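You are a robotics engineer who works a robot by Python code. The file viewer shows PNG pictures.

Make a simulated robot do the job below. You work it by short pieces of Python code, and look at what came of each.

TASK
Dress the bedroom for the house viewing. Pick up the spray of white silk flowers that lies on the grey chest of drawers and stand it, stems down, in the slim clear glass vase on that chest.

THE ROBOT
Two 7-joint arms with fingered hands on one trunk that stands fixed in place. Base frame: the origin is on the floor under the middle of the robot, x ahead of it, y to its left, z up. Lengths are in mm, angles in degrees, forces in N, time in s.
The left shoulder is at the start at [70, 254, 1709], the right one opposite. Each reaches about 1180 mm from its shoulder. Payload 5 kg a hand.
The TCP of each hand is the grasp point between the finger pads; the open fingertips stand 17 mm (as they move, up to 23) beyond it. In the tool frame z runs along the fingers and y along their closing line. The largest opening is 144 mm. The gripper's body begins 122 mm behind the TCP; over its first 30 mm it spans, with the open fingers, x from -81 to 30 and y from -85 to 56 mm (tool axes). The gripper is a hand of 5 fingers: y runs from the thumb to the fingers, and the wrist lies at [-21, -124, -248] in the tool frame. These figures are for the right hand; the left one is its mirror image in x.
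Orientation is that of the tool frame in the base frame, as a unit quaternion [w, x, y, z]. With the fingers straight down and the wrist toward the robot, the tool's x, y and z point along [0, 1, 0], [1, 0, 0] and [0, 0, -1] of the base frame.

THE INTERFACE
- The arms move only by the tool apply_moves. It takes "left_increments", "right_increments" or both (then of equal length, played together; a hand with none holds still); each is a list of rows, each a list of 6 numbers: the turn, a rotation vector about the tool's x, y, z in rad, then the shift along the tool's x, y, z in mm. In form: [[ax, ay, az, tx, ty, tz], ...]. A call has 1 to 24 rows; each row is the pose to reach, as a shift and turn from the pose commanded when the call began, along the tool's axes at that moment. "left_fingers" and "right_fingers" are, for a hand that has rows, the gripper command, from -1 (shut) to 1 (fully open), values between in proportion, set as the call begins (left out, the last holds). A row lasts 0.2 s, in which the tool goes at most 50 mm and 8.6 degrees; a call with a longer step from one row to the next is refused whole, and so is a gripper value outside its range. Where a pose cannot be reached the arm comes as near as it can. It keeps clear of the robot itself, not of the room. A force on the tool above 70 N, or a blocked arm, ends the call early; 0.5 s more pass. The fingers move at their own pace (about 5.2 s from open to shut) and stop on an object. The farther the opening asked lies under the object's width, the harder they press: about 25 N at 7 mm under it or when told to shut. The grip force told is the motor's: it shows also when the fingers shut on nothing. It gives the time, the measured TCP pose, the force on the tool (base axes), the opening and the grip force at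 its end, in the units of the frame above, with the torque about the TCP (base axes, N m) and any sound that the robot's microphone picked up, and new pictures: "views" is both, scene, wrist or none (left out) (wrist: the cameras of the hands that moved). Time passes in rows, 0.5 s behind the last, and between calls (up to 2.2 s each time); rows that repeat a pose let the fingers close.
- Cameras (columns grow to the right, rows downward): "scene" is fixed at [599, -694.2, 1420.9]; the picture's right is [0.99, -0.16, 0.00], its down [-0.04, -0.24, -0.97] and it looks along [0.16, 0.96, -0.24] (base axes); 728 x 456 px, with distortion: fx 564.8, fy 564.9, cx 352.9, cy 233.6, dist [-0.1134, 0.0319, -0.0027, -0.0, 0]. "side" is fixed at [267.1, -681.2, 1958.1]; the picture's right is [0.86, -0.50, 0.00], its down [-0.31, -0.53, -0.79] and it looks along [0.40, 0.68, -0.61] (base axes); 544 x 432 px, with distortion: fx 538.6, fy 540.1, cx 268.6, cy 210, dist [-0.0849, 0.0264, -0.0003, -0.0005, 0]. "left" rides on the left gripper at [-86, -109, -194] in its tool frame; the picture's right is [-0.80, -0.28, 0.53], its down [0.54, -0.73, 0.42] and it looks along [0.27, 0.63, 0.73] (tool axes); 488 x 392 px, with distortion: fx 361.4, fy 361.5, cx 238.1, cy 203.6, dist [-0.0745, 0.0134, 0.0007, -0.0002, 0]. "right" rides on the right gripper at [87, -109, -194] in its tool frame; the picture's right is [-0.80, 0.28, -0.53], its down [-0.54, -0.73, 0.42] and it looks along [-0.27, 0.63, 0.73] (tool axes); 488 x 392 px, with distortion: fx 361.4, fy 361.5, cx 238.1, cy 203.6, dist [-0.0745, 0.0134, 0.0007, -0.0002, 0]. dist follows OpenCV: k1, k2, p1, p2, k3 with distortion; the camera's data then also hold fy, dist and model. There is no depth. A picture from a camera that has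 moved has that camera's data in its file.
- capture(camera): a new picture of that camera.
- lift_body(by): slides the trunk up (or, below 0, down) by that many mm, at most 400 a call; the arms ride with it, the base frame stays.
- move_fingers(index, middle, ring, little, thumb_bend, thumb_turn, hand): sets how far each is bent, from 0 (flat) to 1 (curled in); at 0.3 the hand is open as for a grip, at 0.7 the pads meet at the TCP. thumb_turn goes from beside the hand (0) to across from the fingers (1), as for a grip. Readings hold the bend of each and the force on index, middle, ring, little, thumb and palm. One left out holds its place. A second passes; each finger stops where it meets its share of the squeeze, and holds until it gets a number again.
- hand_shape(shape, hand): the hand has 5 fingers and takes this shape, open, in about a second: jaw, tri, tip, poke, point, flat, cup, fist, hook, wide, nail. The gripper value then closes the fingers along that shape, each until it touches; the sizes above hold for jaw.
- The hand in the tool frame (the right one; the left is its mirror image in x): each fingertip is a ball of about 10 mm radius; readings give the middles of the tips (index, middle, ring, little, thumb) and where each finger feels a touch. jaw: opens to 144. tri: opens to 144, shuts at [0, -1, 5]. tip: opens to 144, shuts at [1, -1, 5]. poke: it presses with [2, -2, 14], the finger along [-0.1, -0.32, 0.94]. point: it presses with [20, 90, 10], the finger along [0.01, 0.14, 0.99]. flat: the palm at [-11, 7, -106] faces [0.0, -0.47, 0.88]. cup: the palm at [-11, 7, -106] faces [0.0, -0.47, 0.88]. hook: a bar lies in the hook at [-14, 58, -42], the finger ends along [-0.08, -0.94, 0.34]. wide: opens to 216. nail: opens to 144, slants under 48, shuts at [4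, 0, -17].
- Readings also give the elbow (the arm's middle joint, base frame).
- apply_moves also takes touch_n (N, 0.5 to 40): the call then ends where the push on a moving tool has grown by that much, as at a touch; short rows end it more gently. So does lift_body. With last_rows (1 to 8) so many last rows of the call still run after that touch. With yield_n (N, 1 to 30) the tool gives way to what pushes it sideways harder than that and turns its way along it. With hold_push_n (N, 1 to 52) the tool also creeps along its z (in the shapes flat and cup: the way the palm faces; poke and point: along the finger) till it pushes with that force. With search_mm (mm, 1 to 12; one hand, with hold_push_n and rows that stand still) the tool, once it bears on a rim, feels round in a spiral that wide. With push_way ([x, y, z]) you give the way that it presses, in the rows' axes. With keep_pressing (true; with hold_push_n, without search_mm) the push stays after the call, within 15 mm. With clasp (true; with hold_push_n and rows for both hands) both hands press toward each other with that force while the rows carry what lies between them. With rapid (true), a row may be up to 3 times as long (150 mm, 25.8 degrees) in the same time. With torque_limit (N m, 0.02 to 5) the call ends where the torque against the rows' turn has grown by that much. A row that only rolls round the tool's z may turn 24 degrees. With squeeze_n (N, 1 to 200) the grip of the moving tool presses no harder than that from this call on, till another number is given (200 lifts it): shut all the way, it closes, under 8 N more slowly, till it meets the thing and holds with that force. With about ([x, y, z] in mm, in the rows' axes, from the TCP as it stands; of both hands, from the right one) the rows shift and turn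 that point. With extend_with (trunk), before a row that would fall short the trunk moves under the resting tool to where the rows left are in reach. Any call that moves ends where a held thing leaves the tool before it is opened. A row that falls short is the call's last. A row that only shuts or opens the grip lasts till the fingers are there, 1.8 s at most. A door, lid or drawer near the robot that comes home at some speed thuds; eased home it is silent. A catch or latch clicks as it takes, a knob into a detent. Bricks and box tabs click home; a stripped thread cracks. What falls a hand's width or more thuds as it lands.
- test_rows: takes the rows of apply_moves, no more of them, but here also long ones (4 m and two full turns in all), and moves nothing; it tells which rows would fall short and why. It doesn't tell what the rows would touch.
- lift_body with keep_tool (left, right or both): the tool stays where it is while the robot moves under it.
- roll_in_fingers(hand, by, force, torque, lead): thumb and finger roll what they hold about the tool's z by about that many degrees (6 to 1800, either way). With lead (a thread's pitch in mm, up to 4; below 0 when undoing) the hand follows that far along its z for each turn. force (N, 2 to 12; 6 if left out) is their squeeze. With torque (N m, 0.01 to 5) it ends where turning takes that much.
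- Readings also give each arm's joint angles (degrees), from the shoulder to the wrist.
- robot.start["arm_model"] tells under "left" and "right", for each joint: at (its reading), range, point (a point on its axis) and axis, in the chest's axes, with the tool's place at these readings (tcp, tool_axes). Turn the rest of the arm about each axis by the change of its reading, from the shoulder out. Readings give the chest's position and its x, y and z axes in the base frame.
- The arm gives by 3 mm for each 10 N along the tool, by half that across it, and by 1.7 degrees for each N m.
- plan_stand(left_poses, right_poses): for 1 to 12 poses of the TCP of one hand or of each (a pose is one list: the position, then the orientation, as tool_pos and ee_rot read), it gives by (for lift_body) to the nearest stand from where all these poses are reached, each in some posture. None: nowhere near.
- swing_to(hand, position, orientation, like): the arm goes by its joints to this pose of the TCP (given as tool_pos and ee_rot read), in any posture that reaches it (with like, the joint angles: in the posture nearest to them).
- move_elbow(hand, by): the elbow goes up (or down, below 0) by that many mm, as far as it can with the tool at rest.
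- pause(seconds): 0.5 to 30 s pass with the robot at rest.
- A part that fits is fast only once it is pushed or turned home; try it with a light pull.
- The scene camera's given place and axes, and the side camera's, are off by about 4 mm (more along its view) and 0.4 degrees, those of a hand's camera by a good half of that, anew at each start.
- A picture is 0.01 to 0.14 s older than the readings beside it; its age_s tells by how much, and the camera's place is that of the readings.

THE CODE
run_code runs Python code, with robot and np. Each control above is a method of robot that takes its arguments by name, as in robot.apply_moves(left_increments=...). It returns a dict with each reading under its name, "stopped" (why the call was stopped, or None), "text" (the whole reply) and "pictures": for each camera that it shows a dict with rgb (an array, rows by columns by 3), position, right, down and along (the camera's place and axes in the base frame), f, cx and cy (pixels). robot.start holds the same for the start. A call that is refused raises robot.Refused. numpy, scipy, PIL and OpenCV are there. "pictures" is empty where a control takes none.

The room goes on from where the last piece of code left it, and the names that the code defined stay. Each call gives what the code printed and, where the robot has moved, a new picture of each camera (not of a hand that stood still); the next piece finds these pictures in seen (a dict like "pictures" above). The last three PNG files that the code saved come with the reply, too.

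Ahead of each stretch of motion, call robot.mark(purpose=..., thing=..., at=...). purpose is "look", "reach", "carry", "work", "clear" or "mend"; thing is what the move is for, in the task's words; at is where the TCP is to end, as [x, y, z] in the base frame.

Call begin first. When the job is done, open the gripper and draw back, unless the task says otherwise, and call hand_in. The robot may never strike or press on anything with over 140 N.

Request:
begin()

```text
The code runs in /workdir/runs/start0.
time_s: 0.0
left_tool_pos: [725.8, 411.9, 1320.5]
left_ee_rot: [0.0, 0.707, 0.707, 0.0]
left_force: [-0.5, -1.1, -0.6]
left_torque: [-0.02, 0.0, 0.02]
left_opening: 143.7
left_finger_force: 0.1
left_shape: jaw
left_bend: [0.3, 0.3, 0.3, 0.3, 0.3, 0.97]
left_finger forces: [0.0, 0.1, 0.1, 0.0, 0.0, 0.0]
left_fingertips: [[-9.1, 81.1, 5.3], [16.0, 81.7, 6.1], [39.3, 82.9, -0.1], [60.0, 79.8, -26.1], [-0.3, -83.3, 3.6]]
left_joint angles: [19.5, 40.4, -7.5, 111.0, 35.1, -84.4, 19.1]
left_elbow: [223.5, 552.3, 1381.5]
right_tool_pos: [809.9, -245.0, 1250.5]
right_ee_rot: [-0.001, 0.706, 0.708, -0.001]
right_force: [-1.0, -0.2, 0.5]
right_torque: [0.0, 0.0, 0.0]
right_opening: 143.6
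right_finger_force: 0.2
right_shape: jaw
right_bend: [0.3, 0.3, 0.3, 0.3, 0.3, 0.97]
right_finger forces: [0.0, 0.1, 0.1, 0.0, 0.0, 0.1]
right_fingertips: [[9.3, 80.7, 4.7], [-16.1, 82.0, 5.0], [-39.3, 82.7, 0.7], [-61.5, 79.6, -26.0], [0.0, -82.6, 2.8]]
right_joint angles: [49.7, 43.8, -59.7, 98.4, 34.5, -68.5, 50.5]
right_elbow: [355.6, -555.8, 1488.4]
trunk travel left (down, up): [-806.0, 134.0]
chest position: [9.4, 1.2, 1708.1]
chest axes: [[1.0, 0.0, -0.0054], [0.0, 1.0, -0.0004], [0.0054, 0.0004, 1.0]]
at 0 s; pictures: scene, right, left, side
```

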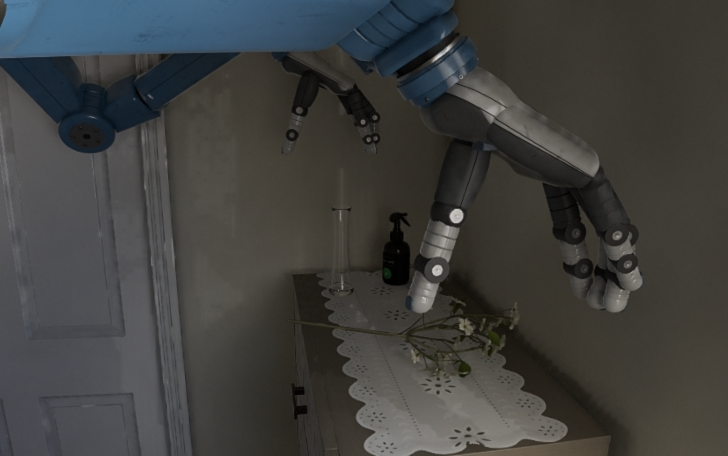

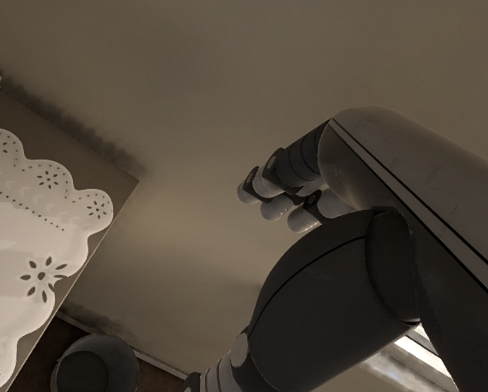

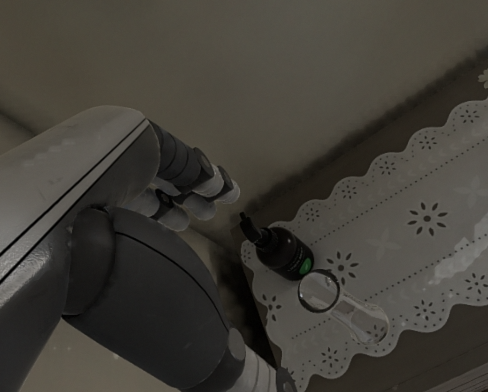

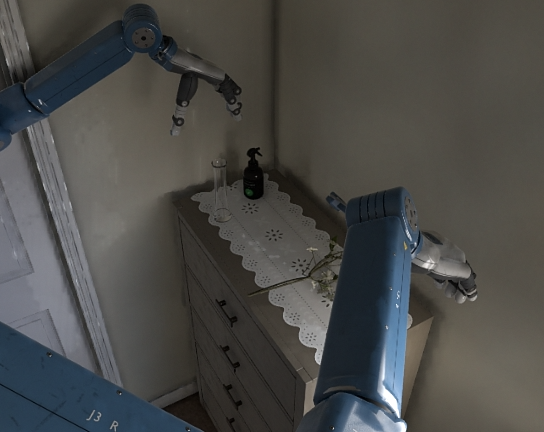

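```python
import numpy as np, cv2
from PIL import Image
P=robot.start['pictures']
print(robot.start.keys())
for k,v in P.items():
    print(k,{a:b for a,b in v.items() if a!='rgb'})
print(robot.start['arm_model'])
def crop(pic,box,scale,name,gamma=0.7):
    im=pic['rgb'] if isinstance(pic,dict) else pic
    x0,y0,x1,y1=box
    c=np.array(im)[y0:y1,x0:x1].astype(np.float32)/255
    c=(np.clip(c,0,1)**gamma*255).astype(np.uint8)
    c=cv2.resize(c,None,fx=scale,fy=scale,interpolation=cv2.INTER_CUBIC)
    c=np.ascontiguousarray(c)
    step=10 if scale>=5 else 20
    for x in range((x0//step+1)*step,x1,step):
        X=int((x-x0+0.5)*scale); cv2.line(c,(X,0),(X,6),(255,255,0),1); cv2.putText(c,str(x),(X-12,18),cv2.FONT_HERSHEY_SIMPLEX,0.35,(255,255,0),1)
    for y in range((y0//step+1)*step,y1,step):
        Y=int((y-y0+0.5)*scale); cv2.line(c,(0,Y),(6,Y),(255,255,0),1); cv2.putText(c,str(y),(8,Y+4),cv2.FONT_HERSHEY_SIMPLEX,0.35,(255,255,0),1)
    Image.fromarray(c).save(name)
crop(P['scene'],(280,270,540,400),5,'a.png')
crop(P['side'],(230,220,370,330),8,'b.png')
crop(P['scene'],(300,150,430,310),6,'c.png')
```

```text
dict_keys(['stopped', 'text', 'time_s', 'left_tool_pos', 'left_ee_rot', 'left_force', 'left_torque', 'left_opening', 'left_finger_force', 'left_shape', 'left_bend', 'left_finger forces', 'left_fingertips', 'left_joint angles', 'left_elbow', 'right_tool_pos', 'right_ee_rot', 'right_force', 'right_torque', 'right_opening', 'right_finger_force', 'right_shape', 'right_bend', 'right_finger forces', 'right_fingertips', 'right_joint angles', 'right_elbow', 'trunk travel left (down, up)', 'chest position', 'chest axes', 'pictures', 'arm_model'])
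scene {'position': array([ 599. , -694.2, 1420.9]), 'right': array([ 0.9863, -0.1647,  0.    ]), 'down': array([-0.0398, -0.2382, -0.9704]), 'along': array([ 0.1598,  0.9571, -0.2415]), 'f': 564.8, 'cx': 352.9, 'cy': 233.6, 'fy': 564.9, 'dist': array([-0.1134,  0.0319, -0.0027, -0.    ,  0.    ]), 'model': 'radial', 'age_s': 0.044}
right {'position': array([ 699.5, -158.9, 1445.4]), 'right': array([ 0.2833, -0.7965,  0.5341]), 'down': array([-0.7272, -0.5415, -0.4217]), 'along': array([ 0.6251, -0.2689, -0.7327]), 'f': 361.4, 'cx': 238.1, 'cy': 203.6, 'fy': 361.5, 'dist': array([-0.0745,  0.0134,  0.0007, -0.0002,  0.    ]), 'model': 'radial', 'age_s': 0.044}
left {'position': array([ 615.9,  327.4, 1516.1]), 'right': array([-0.2838, -0.796 , -0.5347]), 'down': array([-0.7262,  0.5425, -0.4222]), 'along': array([ 0.6262,  0.2685, -0.7321]), 'f': 361.4, 'cx': 238.1, 'cy': 203.6, 'fy': 361.5, 'dist': array([-0.0745,  0.0134,  0.0007, -0.0002,  0.    ]), 'model': 'radial', 'age_s': 0.047}
side {'position': array([ 267.1, -681.2, 1958.1]), 'right': array([ 0.8635, -0.5044,  0.    ]), 'down': array([-0.3087, -0.5285, -0.7908]), 'along': array([ 0.3989,  0.6828, -0.6121]), 'f': 538.6, 'cx': 268.6, 'cy': 210.0, 'fy': 540.1, 'dist': array([-0.0849,  0.0264, -0.0003, -0.0005,  0.    ]), 'model': 'radial', 'age_s': 0.043}
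{'left': {'at': [19.52, 40.37, -7.54, 110.99, 35.08, -84.45, 19.09], 'range': [[-66.0, 170.0], [-23.0, 147.0], [-147.0, 147.0], [2.0, 144.0], [-164.0, 164.0], [-115.0, 115.0], [-172.0, 172.0]], 'point': [[60.7, 171.0, 0.9], [60.7, 253.0, 0.9], [97.0, 344.0, -99.7], [215.5, 552.8, -325.4], [347.4, 527.8, -277.1], [583.9, 432.1, -131.4], [617.3, 432.2, -175.0]], 'axis': [[0.0, -1.0, -0.0004], [0.9407, -0.0001, 0.3393], [-0.2585, -0.6481, 0.7164], [0.0944, -0.755, -0.6489], [-0.805, 0.3256, -0.4959], [-0.2593, -0.945, -0.1995], [-0.609, -0.0004, 0.7932]], 'slides': [False, False, False, False, False, False, False], 'tcp': [710.4, 410.9, -378.5], 'tool_axes': [[-0.0002, 1.0, 0.0003], [1.0, 0.0002, 0.009], [0.009, 0.0003, -1.0]]}, 'right': {'at': [49.69, 43.84, -59.71, 98.44, 34.52, -68.51, 50.52], 'range': [[-66.0, 170.0], [-23.0, 147.0], [-147.0, 147.0], [2.0, 144.0], [-164.0, 164.0], [-115.0, 115.0], [-172.0, 172.0]], 'point': [[60.7, -172.4, 0.7], [60.7, -254.4, 0.7], [138.3, -351.7, -64.5], [346.8, -556.6, -216.3], [465.8, -478.3, -222.7], [669.4, -267.4, -202.1], [702.9, -267.5, -245.7]], 'axis': [[0.0, -1.0, -0.0004], [-0.6427, 0.0003, -0.7661], [0.5525, -0.6925, -0.4639], [0.2873, -0.3642, 0.8859], [0.6928, 0.7177, 0.0703], [0.6116, -0.6364, 0.47], [0.6093, -0.0001, -0.7929]], 'slides': [False, False, False, False, False, False, False], 'tcp': [796.0, -246.1, -449.1], 'tool_axes': [[0.0007, 1.0, 0.0004], [1.0, -0.0007, 0.0094], [0.0094, 0.0004, -1.0]]}}
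at 0 s; pictures: a.png, b.png, c.png
```

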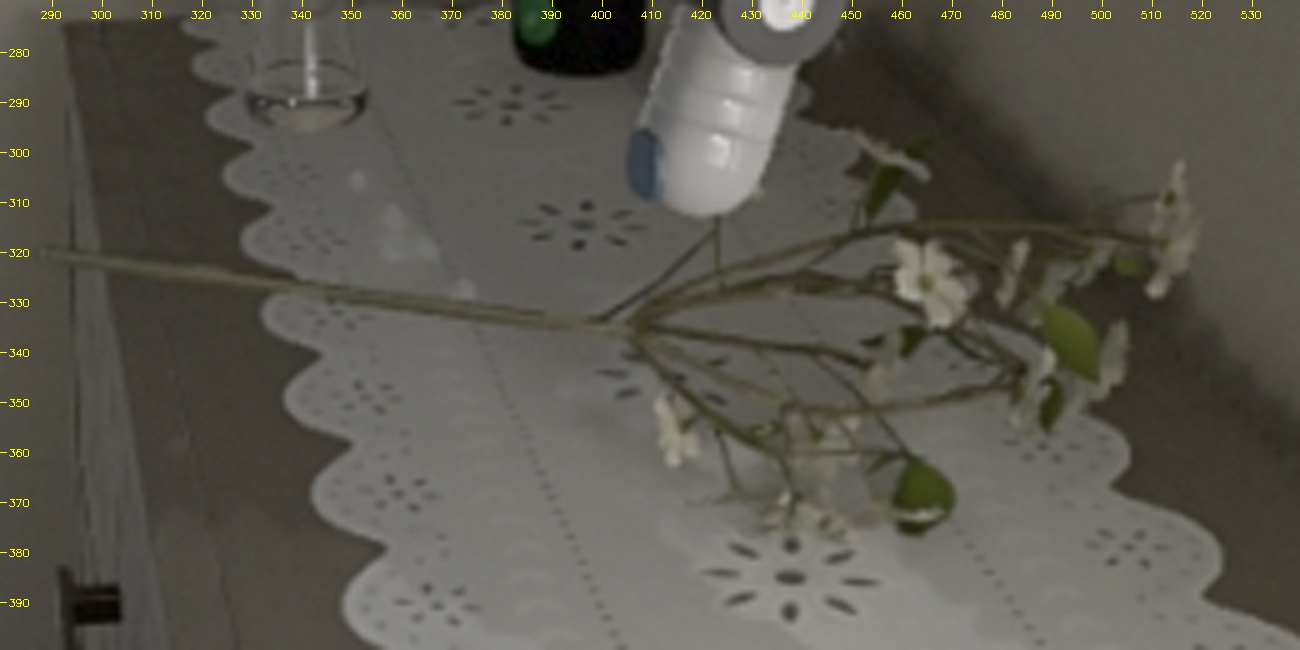

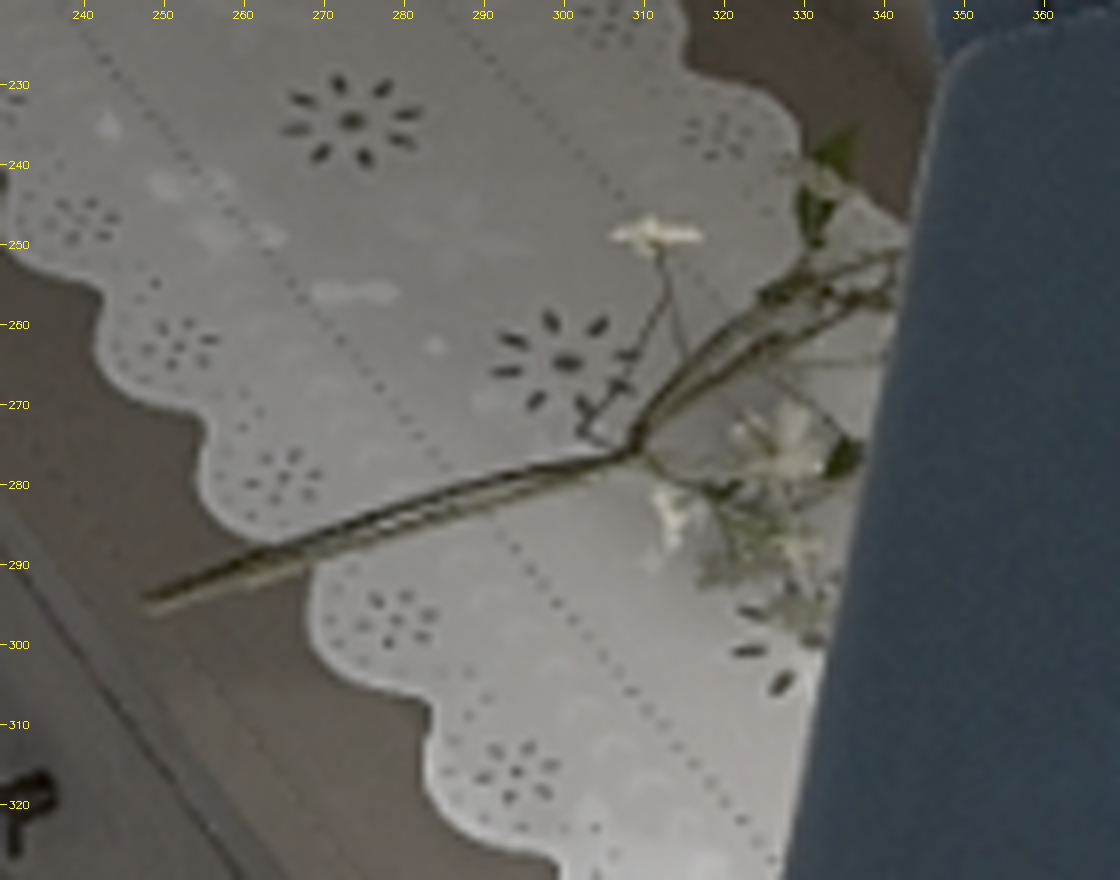

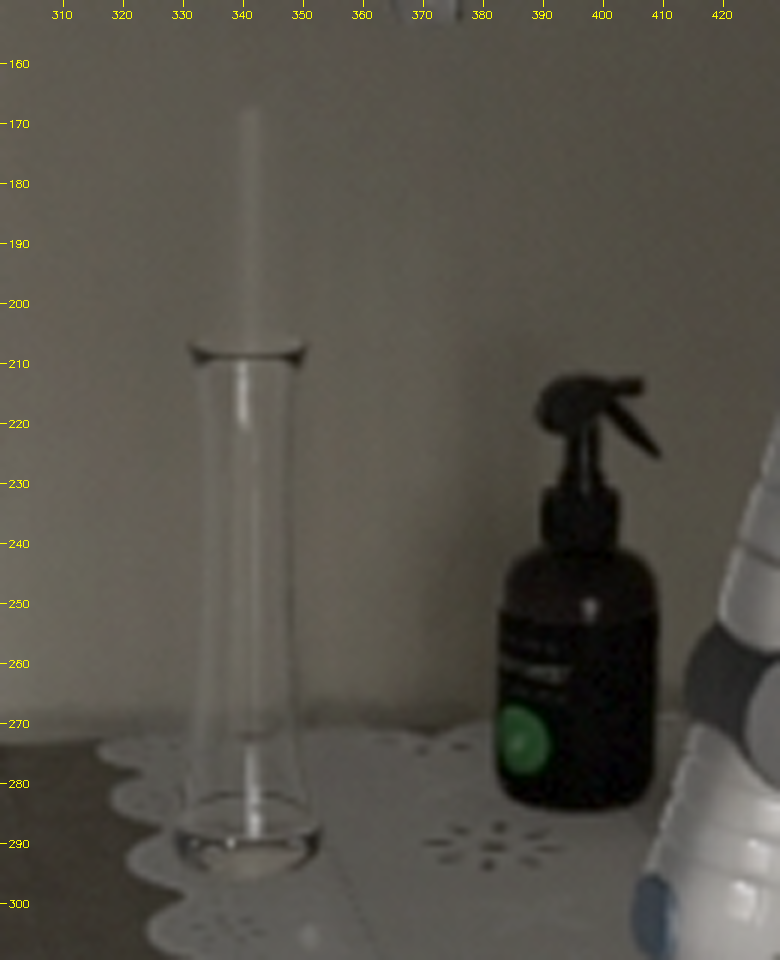

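```python
def ray(pic,u,v):
    K=np.array([[pic['f'],0,pic['cx']],[0,pic.get('fy',pic['f']),pic['cy']],[0,0,1]])
    p=cv2.undistortPoints(np.array([[[u,v]]],float),K,np.array(pic['dist'],float)).ravel()
    d=p[0]*pic['right']+p[1]*pic['down']+pic['along']
    return np.array(pic['position'],float),d/np.linalg.norm(d)
def proj(pic,X):
    X=np.atleast_2d(np.array(X,float))-pic['position']
    c=np.stack([X@pic['right'],X@pic['down'],X@pic['along']],1)
    K=np.array([[pic['f'],0,pic['cx']],[0,pic.get('fy',pic['f']),pic['cy']],[0,0,1]])
    return cv2.projectPoints(c,np.zeros(3),np.zeros(3),K,np.array(pic['dist'],float))[0].reshape(-1,2)
def tri(*obs):
    A=np.zeros((3,3));b=np.zeros(3);R=[]
    for pic,u,v in obs:
        o,d=ray(pic,u,v);M=np.eye(3)-np.outer(d,d);A+=M;b+=M@o;R.append((o,M))
    X=np.linalg.solve(A,b)
    return X.round(1),[round(float(np.linalg.norm(M@(X-o))),1) for o,M in R]
def onz(pic,u,v,z):
    o,d=ray(pic,u,v);return (o+d*(z-o[2])/d[2]).round(1)
S,D,L,Rr=P['scene'],P['side'],P['left'],P['right']
print('stem end',tri((S,288,320),(D,247.5,295)))
print('fork',tri((S,406,335.5),(D,308.5,276)))
print('rosette2',tri((S,396,314.5),(D,273.5,234.5),(L,427,219)))
print('rosette1',tri((S,381.8,290.5),(D,250,209),(L,341,265)))
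crop(D,(190,135,290,235),9,'a.png')
crop(L,(220,195,460,375),5,'b.png',0.6)
crop(D,(150,120,450,420),3,'c.png',0.6)
```

```text
stem end (array([ 627.9,   22.7, 1121.7]), [1.7, 1.7])
fork (array([ 798. ,   40.9, 1077.8]), [2.5, 2.5])
rosette2 (array([ 835. ,  263.8, 1019.4]), [5.5, 2.0, 6.0])
rosette1 (array([ 837.6,  396.8, 1018.9]), [5.0, 2.0, 3.2])
at 0 s; pictures: a.png, b.png, c.png
```

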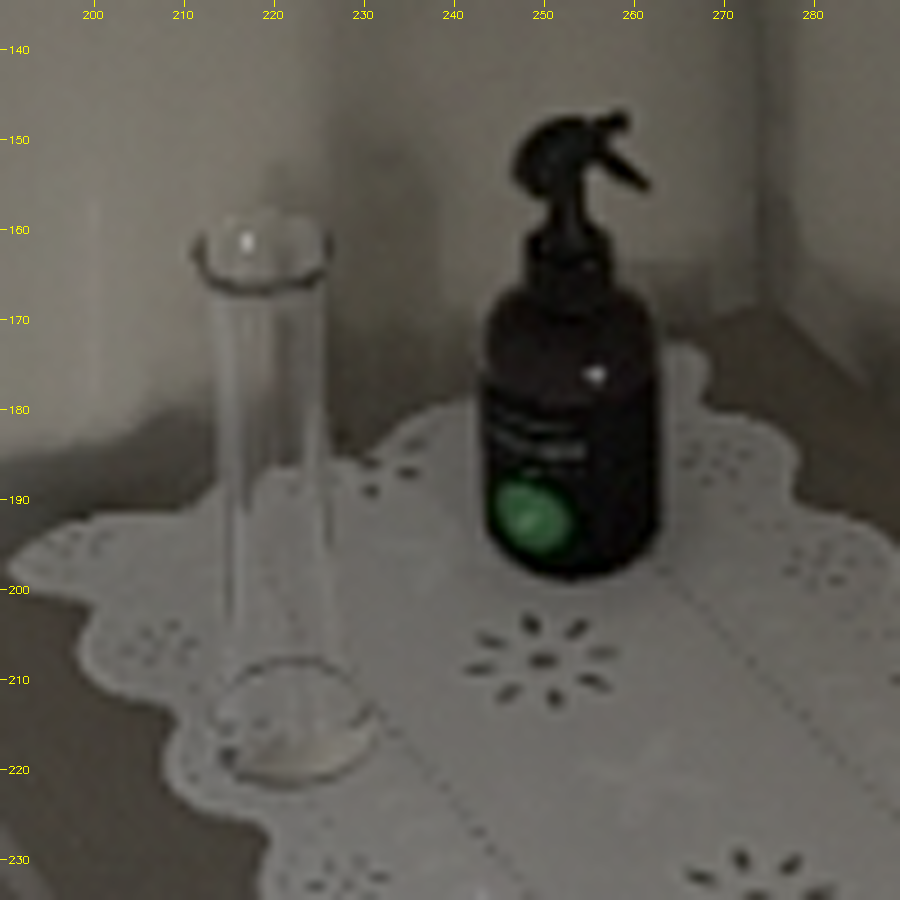

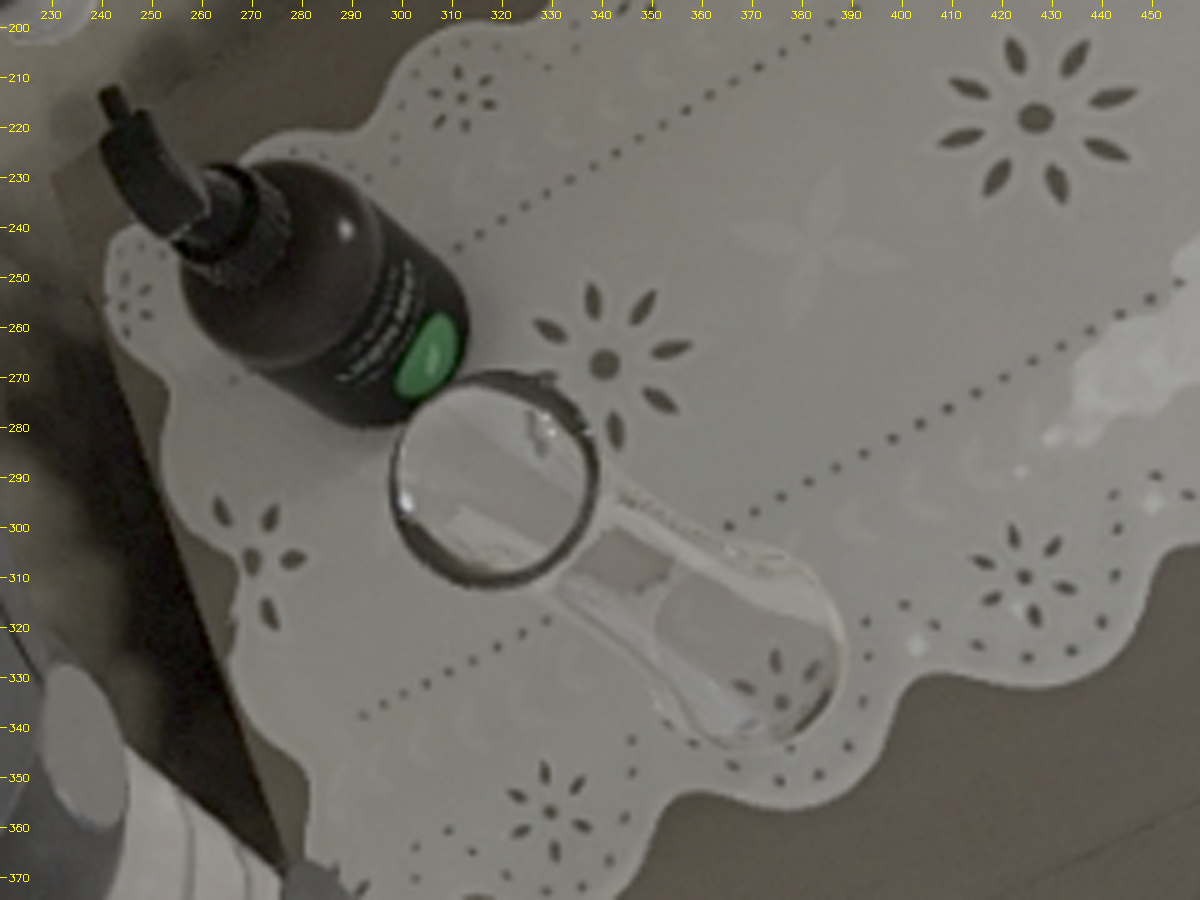

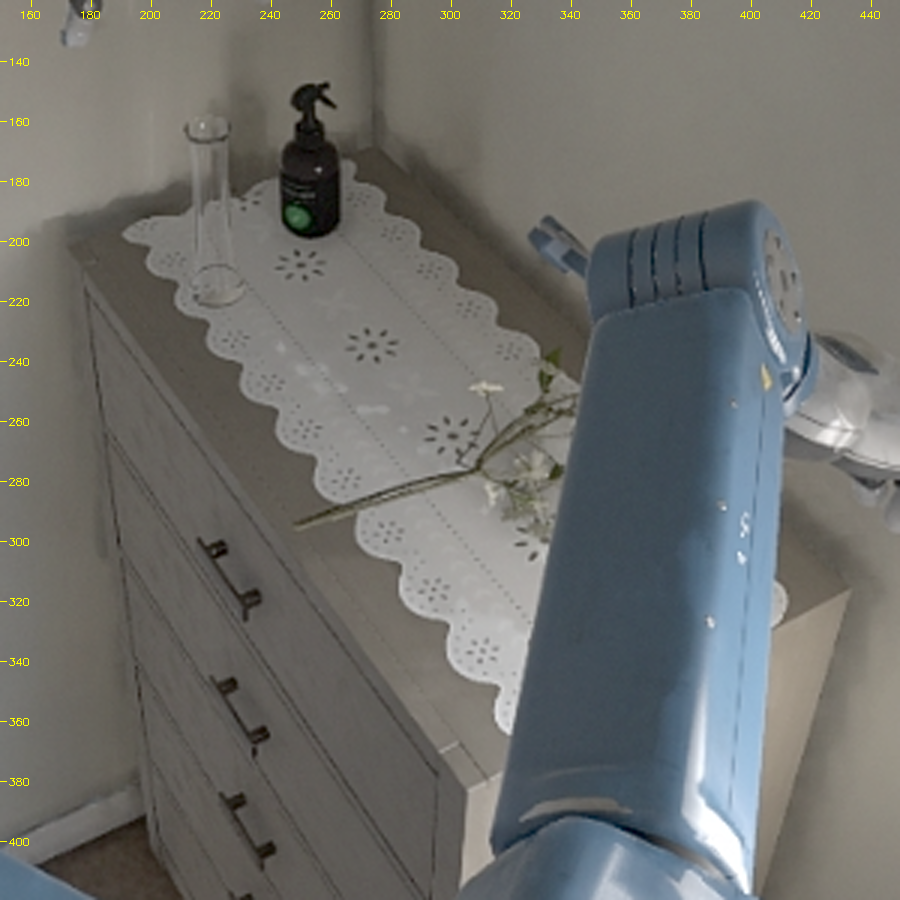

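```python
from scipy.spatial.transform import Rotation as Rot
def Rq(q): return Rot.from_quat([q[1],q[2],q[3],q[0]]).as_matrix()
def qR(R):
    q=Rot.from_matrix(R).as_quat(); return [q[3],q[0],q[1],q[2]]
st=robot.start
for h in ['left','right']:
    R=Rq(st[h+'_ee_rot']);p=np.array(st[h+'_tool_pos'])
    T=np.array(st[h+'_fingertips'])@R.T+p
    print(h,T.round(1)); print(proj(S,T).round(1)); print(proj(D,T).round(1))
print('rim',tri((S,340.8,208),(D,218.8,162.5),(L,318.5,290.3)))
print('base',tri((S,341,289),(D,222.3,214.8),(L,369.5,325)))
print('corner',tri((S,610,436),(D,433,317),(Rr,138,180)))
print('ros5',tri((S,468,436),(Rr,44,275)))
crop(S,(400,370,640,456),5,'a.png')
crop(Rr,(0,120,170,330),5,'b.png')
crop(S,(260,90,400,170),8,'c.png')
```

```text
left [[ 806.9  402.8 1315.2]
 [ 807.5  427.9 1314.4]
 [ 808.7  451.2 1320.6]
 [ 805.6  471.9 1346.6]
 [ 642.5  411.6 1316.9]]
[[365.3 148.6]
 [363.3 147.8]
 [361.8 143.7]
 [358.6 130.3]
 [281.  148.8]]
[[236.5 117.7]
 [232.1 113.9]
 [228.3 107.9]
 [223.1  95.9]
 [174.1 132.2]]
right [[ 890.6 -235.5 1245.6]
 [ 891.9 -260.9 1245.3]
 [ 892.7 -284.1 1249.6]
 [ 889.7 -306.3 1276.3]
 [ 727.3 -245.2 1247.9]]
[[575.4 285.1]
 [591.4 294.2]
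 [607.4 298.4]
 [623.6 277.4]
 [413.1 297.4]]
[[437.6 283.2]
 [447.8 291.6]
 [457.9 297.8]
 [469.4 296. ]
 [372.2 320.7]]
rim (array([ 751.6,  402.6, 1197.6]), [6.0, 2.5, 6.0])
base (array([ 749.1,  400.3, 1027.4]), [7.6, 2.2, 8.7])
corner (array([1004.9, -165.7, 1014.8]), [3.9, 1.0, 4.9])
ros5 (array([ 827.5, -137.2, 1022.2]), [5.1, 5.1])
at 0 s; pictures: a.png, b.png, c.png
```

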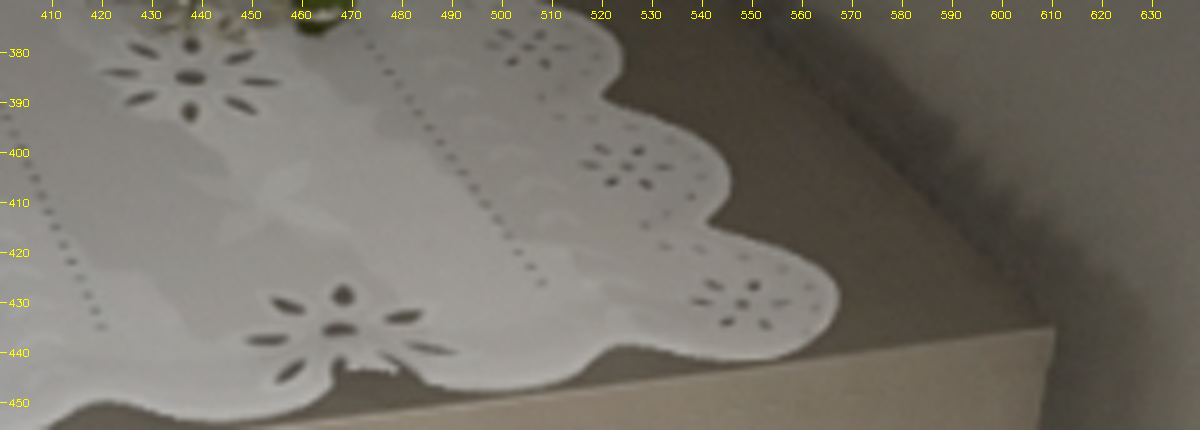

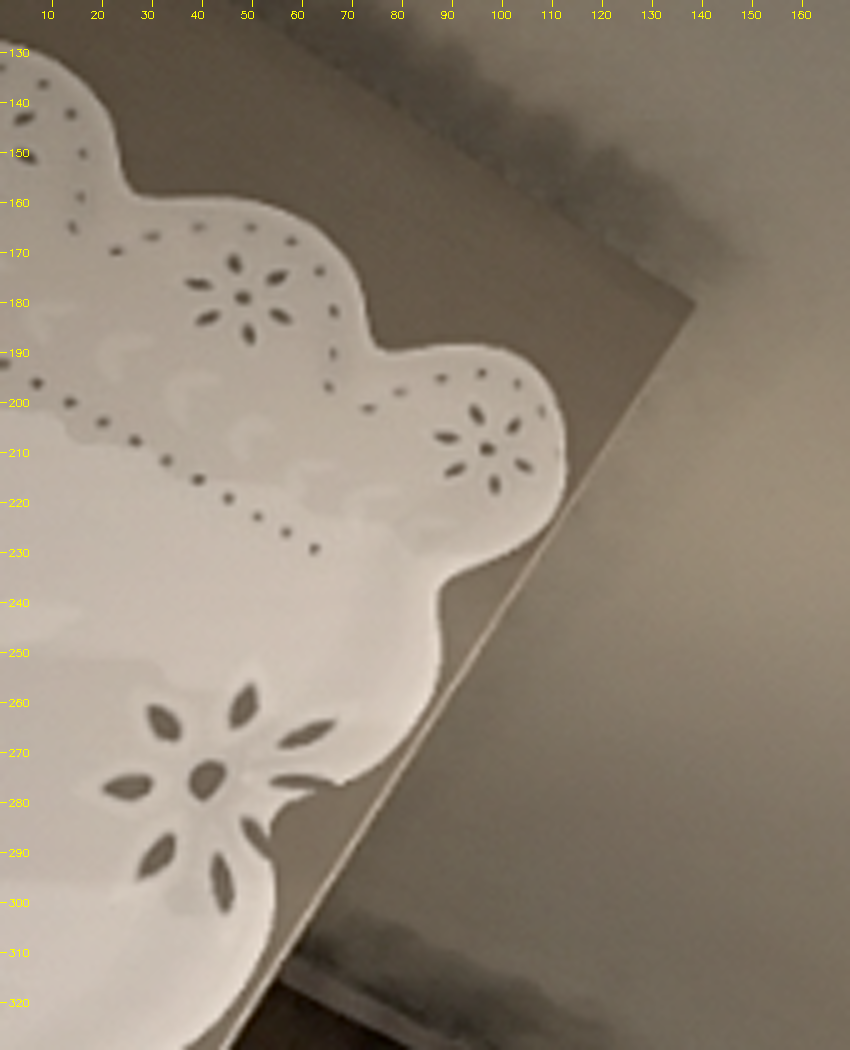

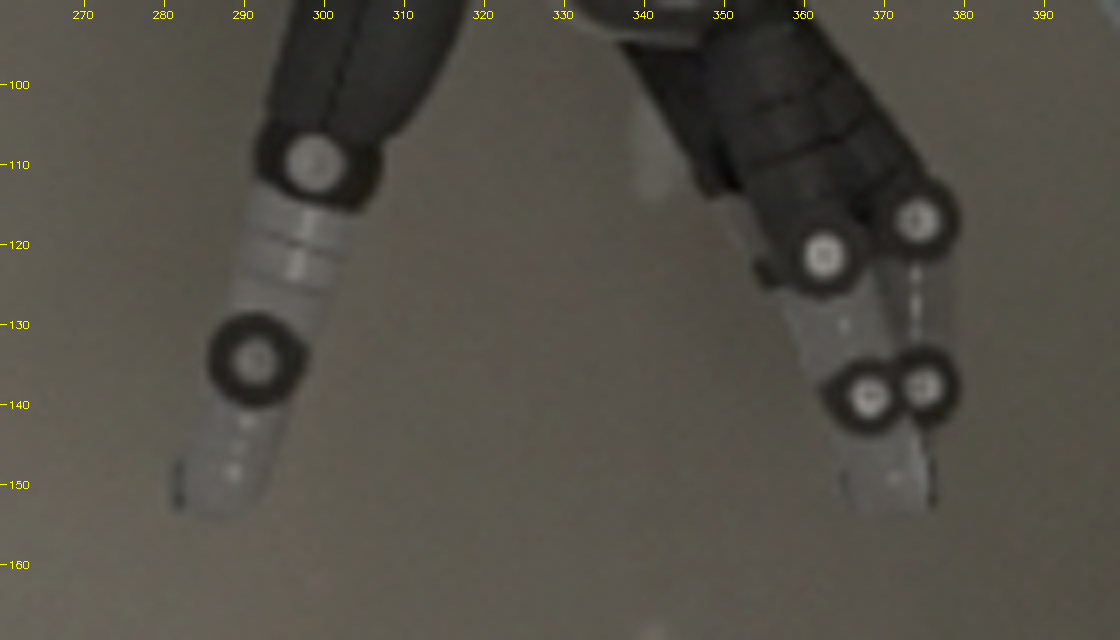

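```python
crop(D,(160,70,260,145),10,'a.png')
crop(D,(410,240,500,320),10,'b.png')
crop(S,(390,230,660,330),5,'c.png')
```

```text
at 0 s; pictures: a.png, b.png, c.png
```

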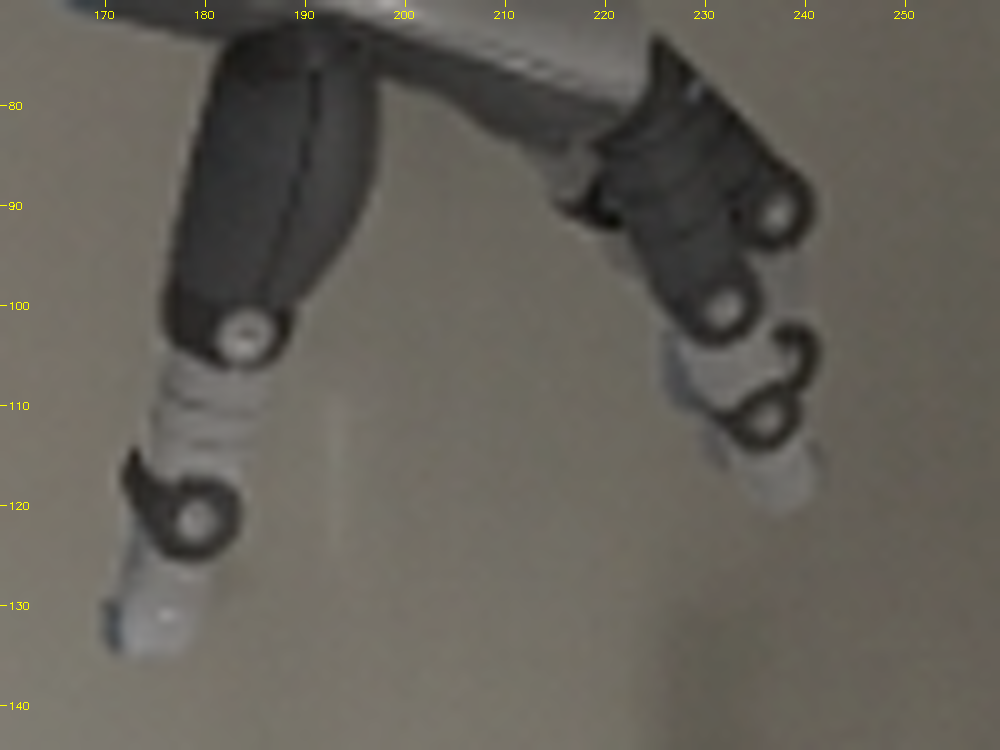

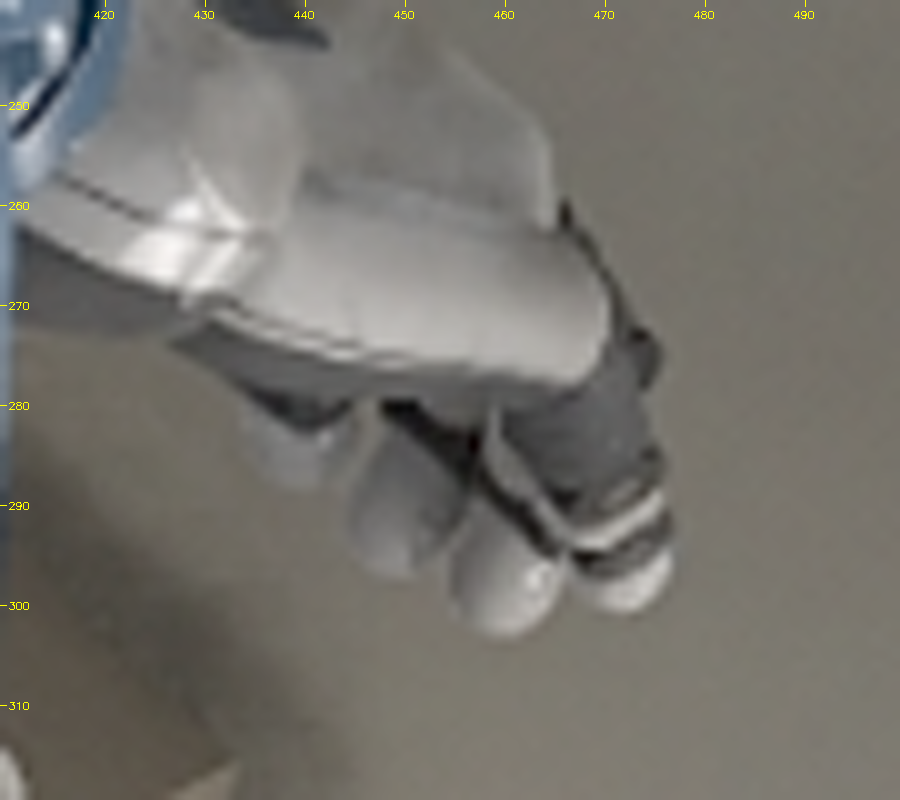

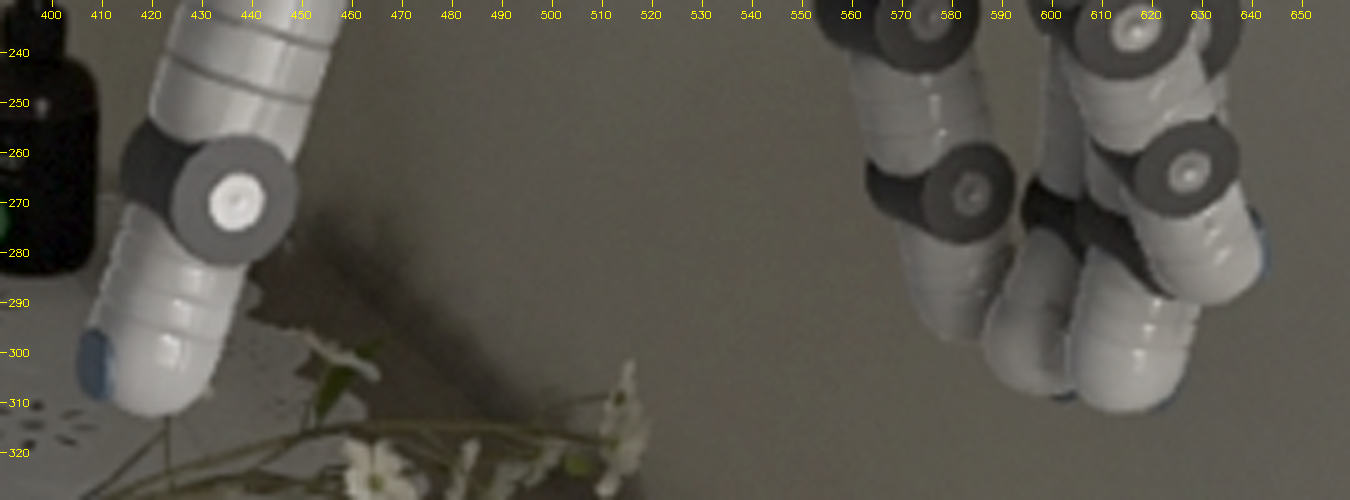

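```python
from scipy.optimize import least_squares
def corr(pic,c):
    B=np.stack([pic['right'],pic['down'],pic['along']],1)
    B2=B@Rot.from_rotvec(np.radians(c[:3])).as_matrix()
    q=dict(pic);q['right'],q['down'],q['along']=B2.T;q['position']=pic['position']+B@c[3:6]
    return q
cams=['scene','side','left','right']
known=[('scene',S,[642.5,411.6,1316.9],(287,149)),('scene',S,[806.9,402.8,1315.2],(371,149)),
('scene',S,[727.3,-245.2,1247.9],(420.5,299.8)),('scene',S,[890.6,-235.5,1245.6],(582.5,287)),('scene',S,[891.9,-260.9,1245.3],(598.5,297)),('scene',S,[892.7,-284.1,1249.6],(615,300.2)),('scene',S,[889.7,-306.3,1276.3],(631,279)),
('side',D,[642.5,411.6,1316.9],(175,131.3)),('side',D,[806.9,402.8,1315.2],(237.5,117)),('side',D,[890.6,-235.5,1245.6],(439.5,283)),('side',D,[891.9,-260.9,1245.3],(449.7,291.8)),('side',D,[892.7,-284.1,1249.6],(460,297.8)),('side',D,[889.7,-306.3,1276.3],(471.7,295.8))]
# unknown points: (on table?, obs)
unk={'r2':(1,[('scene',S,396,314.5),('side',D,273.5,234.6),('left',L,426.7,218.1)]),
'r1':(1,[('scene',S,381.8,290.5),('side',D,250,207.9),('left',L,340.6,267.5)]),
'r5':(1,[('scene',S,467.5,435.4),('right',Rr,41,275.5)]),
's1':(1,[('scene',S,548.2,430.3),('right',Rr,97.1,209.3)]),
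's2':(1,[('scene',S,525,403),('right',Rr,48.2,179.1)]),
'corner':(2,[('scene',S,610.3,435),('side',D,433.3,316),('right',Rr,139,180.3)]),
'rim':(0,[('scene',S,340.8,208),('side',D,218.8,162.5),('left',L,318.5,290.3)]),
'fork':(0,[('scene',S,406,335.5),('side',D,308.5,276)]),
'end':(0,[('scene',S,288,320),('side',D,247.5,295)])}
def solve():
    names=list(unk)
    X0=np.concatenate([tri(*[(p,u,v) for _,p,u,v in unk[n][1]])[0] for n in names])
    def res(x):
        C={c:x[6*i:6*i+6] for i,c in enumerate(cams)};zt=x[24];r=[]
        for c in cams:
            s=1 if c in('scene','side') else .6
            r+=list(C[c][:3]/(.35*s))+list(C[c][3:]/(np.array([3,3,5])*s))
        for c,p,X,uv in known: r+=list((proj(corr(p,C[c]),X)[0]-uv)/1.0)
        for i,n in enumerate(names):
            X=x[25+3*i:28+3*i]
            for c,p,u,v in unk[n][1]: r+=list((proj(corr(p,C[c]),X)[0]-[u,v])/.5)
            if unk[n][0]==1:r.append((X[2]-zt)/.3)
            if unk[n][0]==2:r.append((X[2]-zt+1)/1)
        return np.array(r)
    s=least_squares(res,np.r_[np.zeros(24),1019,X0])
    x=s.x;C={c:x[6*i:6*i+6] for i,c in enumerate(cams)}
    print('cost',s.cost,len(s.fun),'top',x[24])
    for c in cams:print(c,C[c].round(2))
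    Xs={n:x[25+3*i:28+3*i] for i,n in enumerate(names)}
    for n in names:print(n,Xs[n].round(1))
    return C,Xs,x[24]
C,Xs,zt=solve()
Sc,Dc,Lc,Rc=[corr(P[c],C[c]) for c in cams]
print('base',tri((Sc,341,289),(Dc,222.3,214.8),(Lc,369.5,325)))
zr=Xs['rim'][2]
for uv in [(297.5,290),(339.5,290),(318.5,268.3),(318,312.3),(300.5,290),(336.5,290),(318.5,271.5),(318,309)]:
    p=onz(Lc,*uv,zr);print(p,np.linalg.norm(p-Xs['rim']).round(1))
print('chest', onz(Dc,172,201,zt),onz(Dc,275,169,zt),onz(Dc,305,382,zt),onz(Sc,292,274,zt))
print('bottle top',tri((Sc,397,212),(Dc,253,147.5),(Lc,249,228)))
print('flower',tri((Sc,423,310),(Dc,311.5,249)),tri((Sc,414.5,355),(Dc,313.5,284)),tri((Sc,457,300),(Dc,333,241)),tri((Sc,465,326),(Dc,327,274)))
```

```text
cost 7.327469036496228 100 top 1023.2002059216223
scene [ 0.   -0.44 -0.04 -2.94 -1.63 -1.32]
side [-0.06 -0.13 -0.07 -0.31  0.11  3.23]
left [ 0.08  0.06  0.    0.03 -0.98  0.27]
right [ 0.16  0.08  0.13  0.29 -2.06  2.99]
r2 [ 829.3  262.4 1023.2]
r1 [ 830.6  396.6 1023.2]
r5 [ 825.  -133.4 1023.3]
s1 [ 927.3 -142.1 1023.2]
s2 [ 927.7  -75.2 1023.2]
corner [ 999.3 -165.7 1021.9]
rim [ 745.1  399.6 1200.8]
fork [ 789.3   36.2 1083.5]
end [ 620.5   17.2 1127.1]
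base (array([ 743.3,  398.1, 1030.6]), [1.2, 1.5, 2.7])
[ 755.5  417.9 1200.8] 21.1
[ 735.6  382.1 1200.8] 19.9
[ 763.9  390.3 1200.8] 20.9
[ 727.3  408.7 1200.8] 20.0
[ 754.   415.1 1200.8] 17.9
[ 737.   384.5 1200.8] 17.1
[ 761.1  391.7 1200.8] 17.8
[ 729.9  407.4 1200.8] 17.1
chest [ 651.1  538.4 1023.2] [ 993.9  531.9 1023.2] [ 651.8 -163.7 1023.2] [ 650.8  536.8 1023.2]
bottle top (array([ 871.2,  450.1, 1177.6]), [1.4, 3.9, 5.0])
flower (array([ 832.8,   94.3, 1098.7]), [2.0, 2.0]) (array([ 802.2,   32.9, 1053. ]), [0.2, 0.2]) (array([ 879.3,   73.8, 1119.4]), [1.5, 1.5]) (array([ 851. ,   19.6, 1090.2]), [22.9, 22.9])
at 0 s; pictures: none, as the robot has not moved
```

```python
def onplane(pic,u,v,ax,val):
    o,d=ray(pic,u,v);return (o+d*(val-o[ax])/d[ax]).round(1)
def xy_int(a,b):
    o1,d1=ray(*a);o2,d2=ray(*b)
    t=np.linalg.solve(np.stack([d1[:2],-d2[:2]],1),(o2-o1)[:2]);return (o1+t[0]*d1)[:2].round(0)
print('room corner',xy_int((Dc,275,100),(Lc,10,116)),xy_int((Dc,275,100),(Lc,215,240)))
print('door frame',xy_int((Dc,75,215),(Sc,176,280)))
AM=st['arm_model'];CP=np.array(st['chest position']);CA=np.array(st['chest axes']).T
def fk(h,q,dz=0):
    m=AM[h];R=np.eye(3);t=np.zeros(3);pts=[]
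    for i in range(7):
        a=np.array(m['axis'][i]);a=a/np.linalg.norm(a);p=np.array(m['point'][i])
        pts.append(R@p+t)
        Ri=Rot.from_rotvec(a*np.radians(q[i]-m['at'][i])).as_matrix()
        t=R@(p-Ri@p)+t;R=R@Ri
    tcp=R@np.array(m['tcp'])+t;A=R@np.array(m['tool_axes']).T
    return CA@tcp+CP+[0,0,dz],CA@A,np.array(pts)@CA.T+CP+[0,0,dz]
def ik(h,p,R,q0):
    lo,hi=np.array(AM[h]['range']).T
    def f(q):
        t,A,_=fk(h,q);return np.r_[t-p,Rot.from_matrix(R.T@A).as_rotvec()*500,(q-q0)*0.03]
    s=least_squares(f,np.clip(q0,lo+1,hi-1),bounds=(lo,hi));return s.x,np.linalg.norm(s.fun[:6])
def unit(v):v=np.array(v,float);return v/np.linalg.norm(v)
s_ax=unit(Xs['fork']-Xs['end'])
def Rgrasp(s,roll=0):
    z=unit(np.array([0,0,-1.])+s*s[2]);y=np.cross(z,s)
    return np.stack([s,y,z],1)@Rot.from_euler('x',roll,degrees=True).as_matrix()
def Rplace(yaw):
    x=np.array([0,0,1.]);z=np.array([np.cos(np.radians(yaw)),np.sin(np.radians(yaw)),0]);return np.stack([x,np.cross(z,x),z],1)
def slerp(R0,R1,t):return R0@Rot.from_rotvec(t*Rot.from_matrix(R0.T@R1).as_rotvec()).as_matrix()
def follow(h,q,wps):
    p0,R0,_=fk(h,q)
    for p,R in wps:
        for t in np.linspace(0,1,9)[1:]:
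            q,e=ik(h,p0+(p-p0)*t,slerp(R0,R,t),q)
        print('  ',np.round(p),q.round(0),round(e,1),'elbow',fk(h,q)[2][3].round(0),'wrist',fk(h,q)[2][5].round(0));p0,R0=p,R
q0=np.array(st['left_joint angles'])
for roll in (0,15,-15):
  for yaw in (20,45):
    Rg=Rgrasp(s_ax,roll);pg=Xs['fork']-s_ax*26
    print(roll,yaw,Rg[:,2].round(2))
    follow('left',q0,[(pg-Rg[:,2]*90,Rg),(pg,Rg),(pg+[0,0,90],Rg),(np.array([745,400,1375.]),Rplace(yaw)),(np.array([745,400,1226.]),Rplace(yaw))])
```

```text
room corner [1032.  598.] [1031.  597.]
door frame [384. 579.]
0 20 [-0.25 -0.03 -0.97]
   [ 787.   36. 1177.] [ 49.   8. -33.  51.  68. -87. -59.] 0.0 elbow [ 441.  297. 1424.] wrist [ 855.  169. 1412.]
   [ 764.   33. 1090.] [ 45.   6. -34.  45.  67. -81. -65.] 0.0 elbow [ 423.  286. 1400.] wrist [ 832.  166. 1325.]
   [ 764.   33. 1180.] [ 46.   9. -33.  58.  68. -88. -56.] 0.0 elbow [ 424.  311. 1405.] wrist [ 832.  166. 1415.]
   [ 745.  400. 1375.] [ -8.  41.  -4. 116.  22. -10. -72.] 0.0 elbow [  57.  559. 1352.] wrist [ 469.  432. 1396.]
   [ 745.  400. 1226.] [ -8.  36. -12. 100.  19.   7. -75.] 0.0 elbow [  53.  525. 1326.] wrist [ 469.  432. 1247.]
0 45 [-0.25 -0.03 -0.97]
   [ 787.   36. 1177.] [ 49.   8. -33.  51.  68. -87. -59.] 0.0 elbow [ 441.  297. 1424.] wrist [ 855.  169. 1412.]
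   [ 764.   33. 1090.] [ 45.   6. -34.  45.  67. -81. -65.] 0.0 elbow [ 423.  286. 1400.] wrist [ 832.  166. 1325.]
   [ 764.   33. 1180.] [ 46.   9. -33.  58.  68. -88. -56.] 0.0 elbow [ 424.  311. 1405.] wrist [ 832.  166. 1415.]
   [ 745.  400. 1375.] [ -0.  33. -16. 119. -38. -40. -24.] 0.0 elbow [ 101.  502. 1311.] wrist [ 482.  312. 1396.]
   [ 745.  400. 1226.] [ -6.  19. -10. 102. -66. -22.  -6.] 0.0 elbow [  58.  403. 1263.] wrist [ 482.  312. 1247.]
15 20 [-0.27  0.23 -0.94]
   [ 788.   13. 1174.] [ 55.   1. -40.  43.  58. -90. -56.] 0.0 elbow [ 470.  242. 1462.] wrist [ 870.   78. 1432.]
   [ 764.   33. 1090.] [ 50.   2. -41.  40.  58. -85. -60.] 0.0 elbow [ 448.  249. 1430.] wrist [ 846.   99. 1348.]
   [ 764.   33. 1180.] [ 51.   6. -39.  53.  59. -93. -52.] 0.0 elbow [ 451.  277. 1435.] wrist [ 846.   99. 1438.]
   [ 745.  400. 1375.] [ -7.  43.  -6. 116.  11.  -9. -60.] 0.0 elbow [  60.  570. 1362.] wrist [ 469.  432. 1396.]
   [ 745.  400. 1226.] [ -8.  35. -11. 100.   7.   6. -64.] 0.0 elbow [  51.  518. 1321.] wrist [ 469.  432. 1247.]
15 45 [-0.27  0.23 -0.94]
   [ 788.   13. 1174.] [ 55.   1. -40.  43.  58. -90. -56.] 0.0 elbow [ 470.  242. 1462.] wrist [ 870.   78. 1432.]
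   [ 764.   33. 1090.] [ 50.   2. -41.  40.  58. -85. -60.] 0.0 elbow [ 448.  249. 1430.] wrist [ 846.   99. 1348.]
   [ 764.   33. 1180.] [ 51.   6. -39.  53.  59. -93. -52.] 0.0 elbow [ 451.  277. 1435.] wrist [ 846.   99. 1438.]
   [ 745.  400. 1375.] [  5.  44. -28. 119. -42. -48. -10.] 0.0 elbow [ 133.  568. 1365.] wrist [ 482.  312. 1396.]
   [ 745.  400. 1226.] [  0.  36. -29. 102. -66. -39.   9.] 0.0 elbow [ 104.  513. 1319.] wrist [ 482.  312. 1247.]
-15 20 [-0.21 -0.28 -0.94]
   [ 783.   59. 1174.] [ 43.  11. -25.  53.  78. -84. -66.] 0.0 elbow [ 409.  330. 1393.] wrist [ 834.  250. 1370.]
   [ 764.   33. 1090.] [ 41.   8. -26.  45.  77. -79. -74.] 0.0 elbow [ 399.  303. 1377.] wrist [ 816.  225. 1286.]
   [ 764.   33. 1180.] [ 41.  11. -26.  59.  77. -83. -62.] 0.0 elbow [ 395.  328. 1378.] wrist [ 816.  225. 1376.]
   [ 745.  400. 1375.] [ -8.  38.  -2. 116.  33. -11. -85.] 0.0 elbow [  54.  543. 1339.] wrist [ 469.  432. 1396.]
   [ 745.  400. 1226.] [ -7.  38. -13. 100.  32.   7. -87.] 0.0 elbow [  57.  534. 1332.] wrist [ 469.  432. 1247.]
-15 45 [-0.21 -0.28 -0.94]
   [ 783.   59. 1174.] [ 43.  11. -25.  53.  78. -84. -66.] 0.0 elbow [ 409.  330. 1393.] wrist [ 834.  250. 1370.]
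   [ 764.   33. 1090.] [ 41.   8. -26.  45.  77. -79. -74.] 0.0 elbow [ 399.  303. 1377.] wrist [ 816.  225. 1286.]
   [ 764.   33. 1180.] [ 41.  11. -26.  59.  77. -83. -62.] 0.0 elbow [ 395.  328. 1378.] wrist [ 816.  225. 1376.]
   [ 745.  400. 1375.] [ -3.  22.  -7. 119. -30. -33. -42.] 0.0 elbow [  82.  425. 1272.] wrist [ 482.  312. 1396.]
   [ 745.  400. 1226.] [ -7.   6.   2. 102. -47.  -9. -37.] 0.0 elbow [  48.  301. 1242.] wrist [ 482.  312. 1247.]
at 0 s; pictures: none, as the robot has not moved
```

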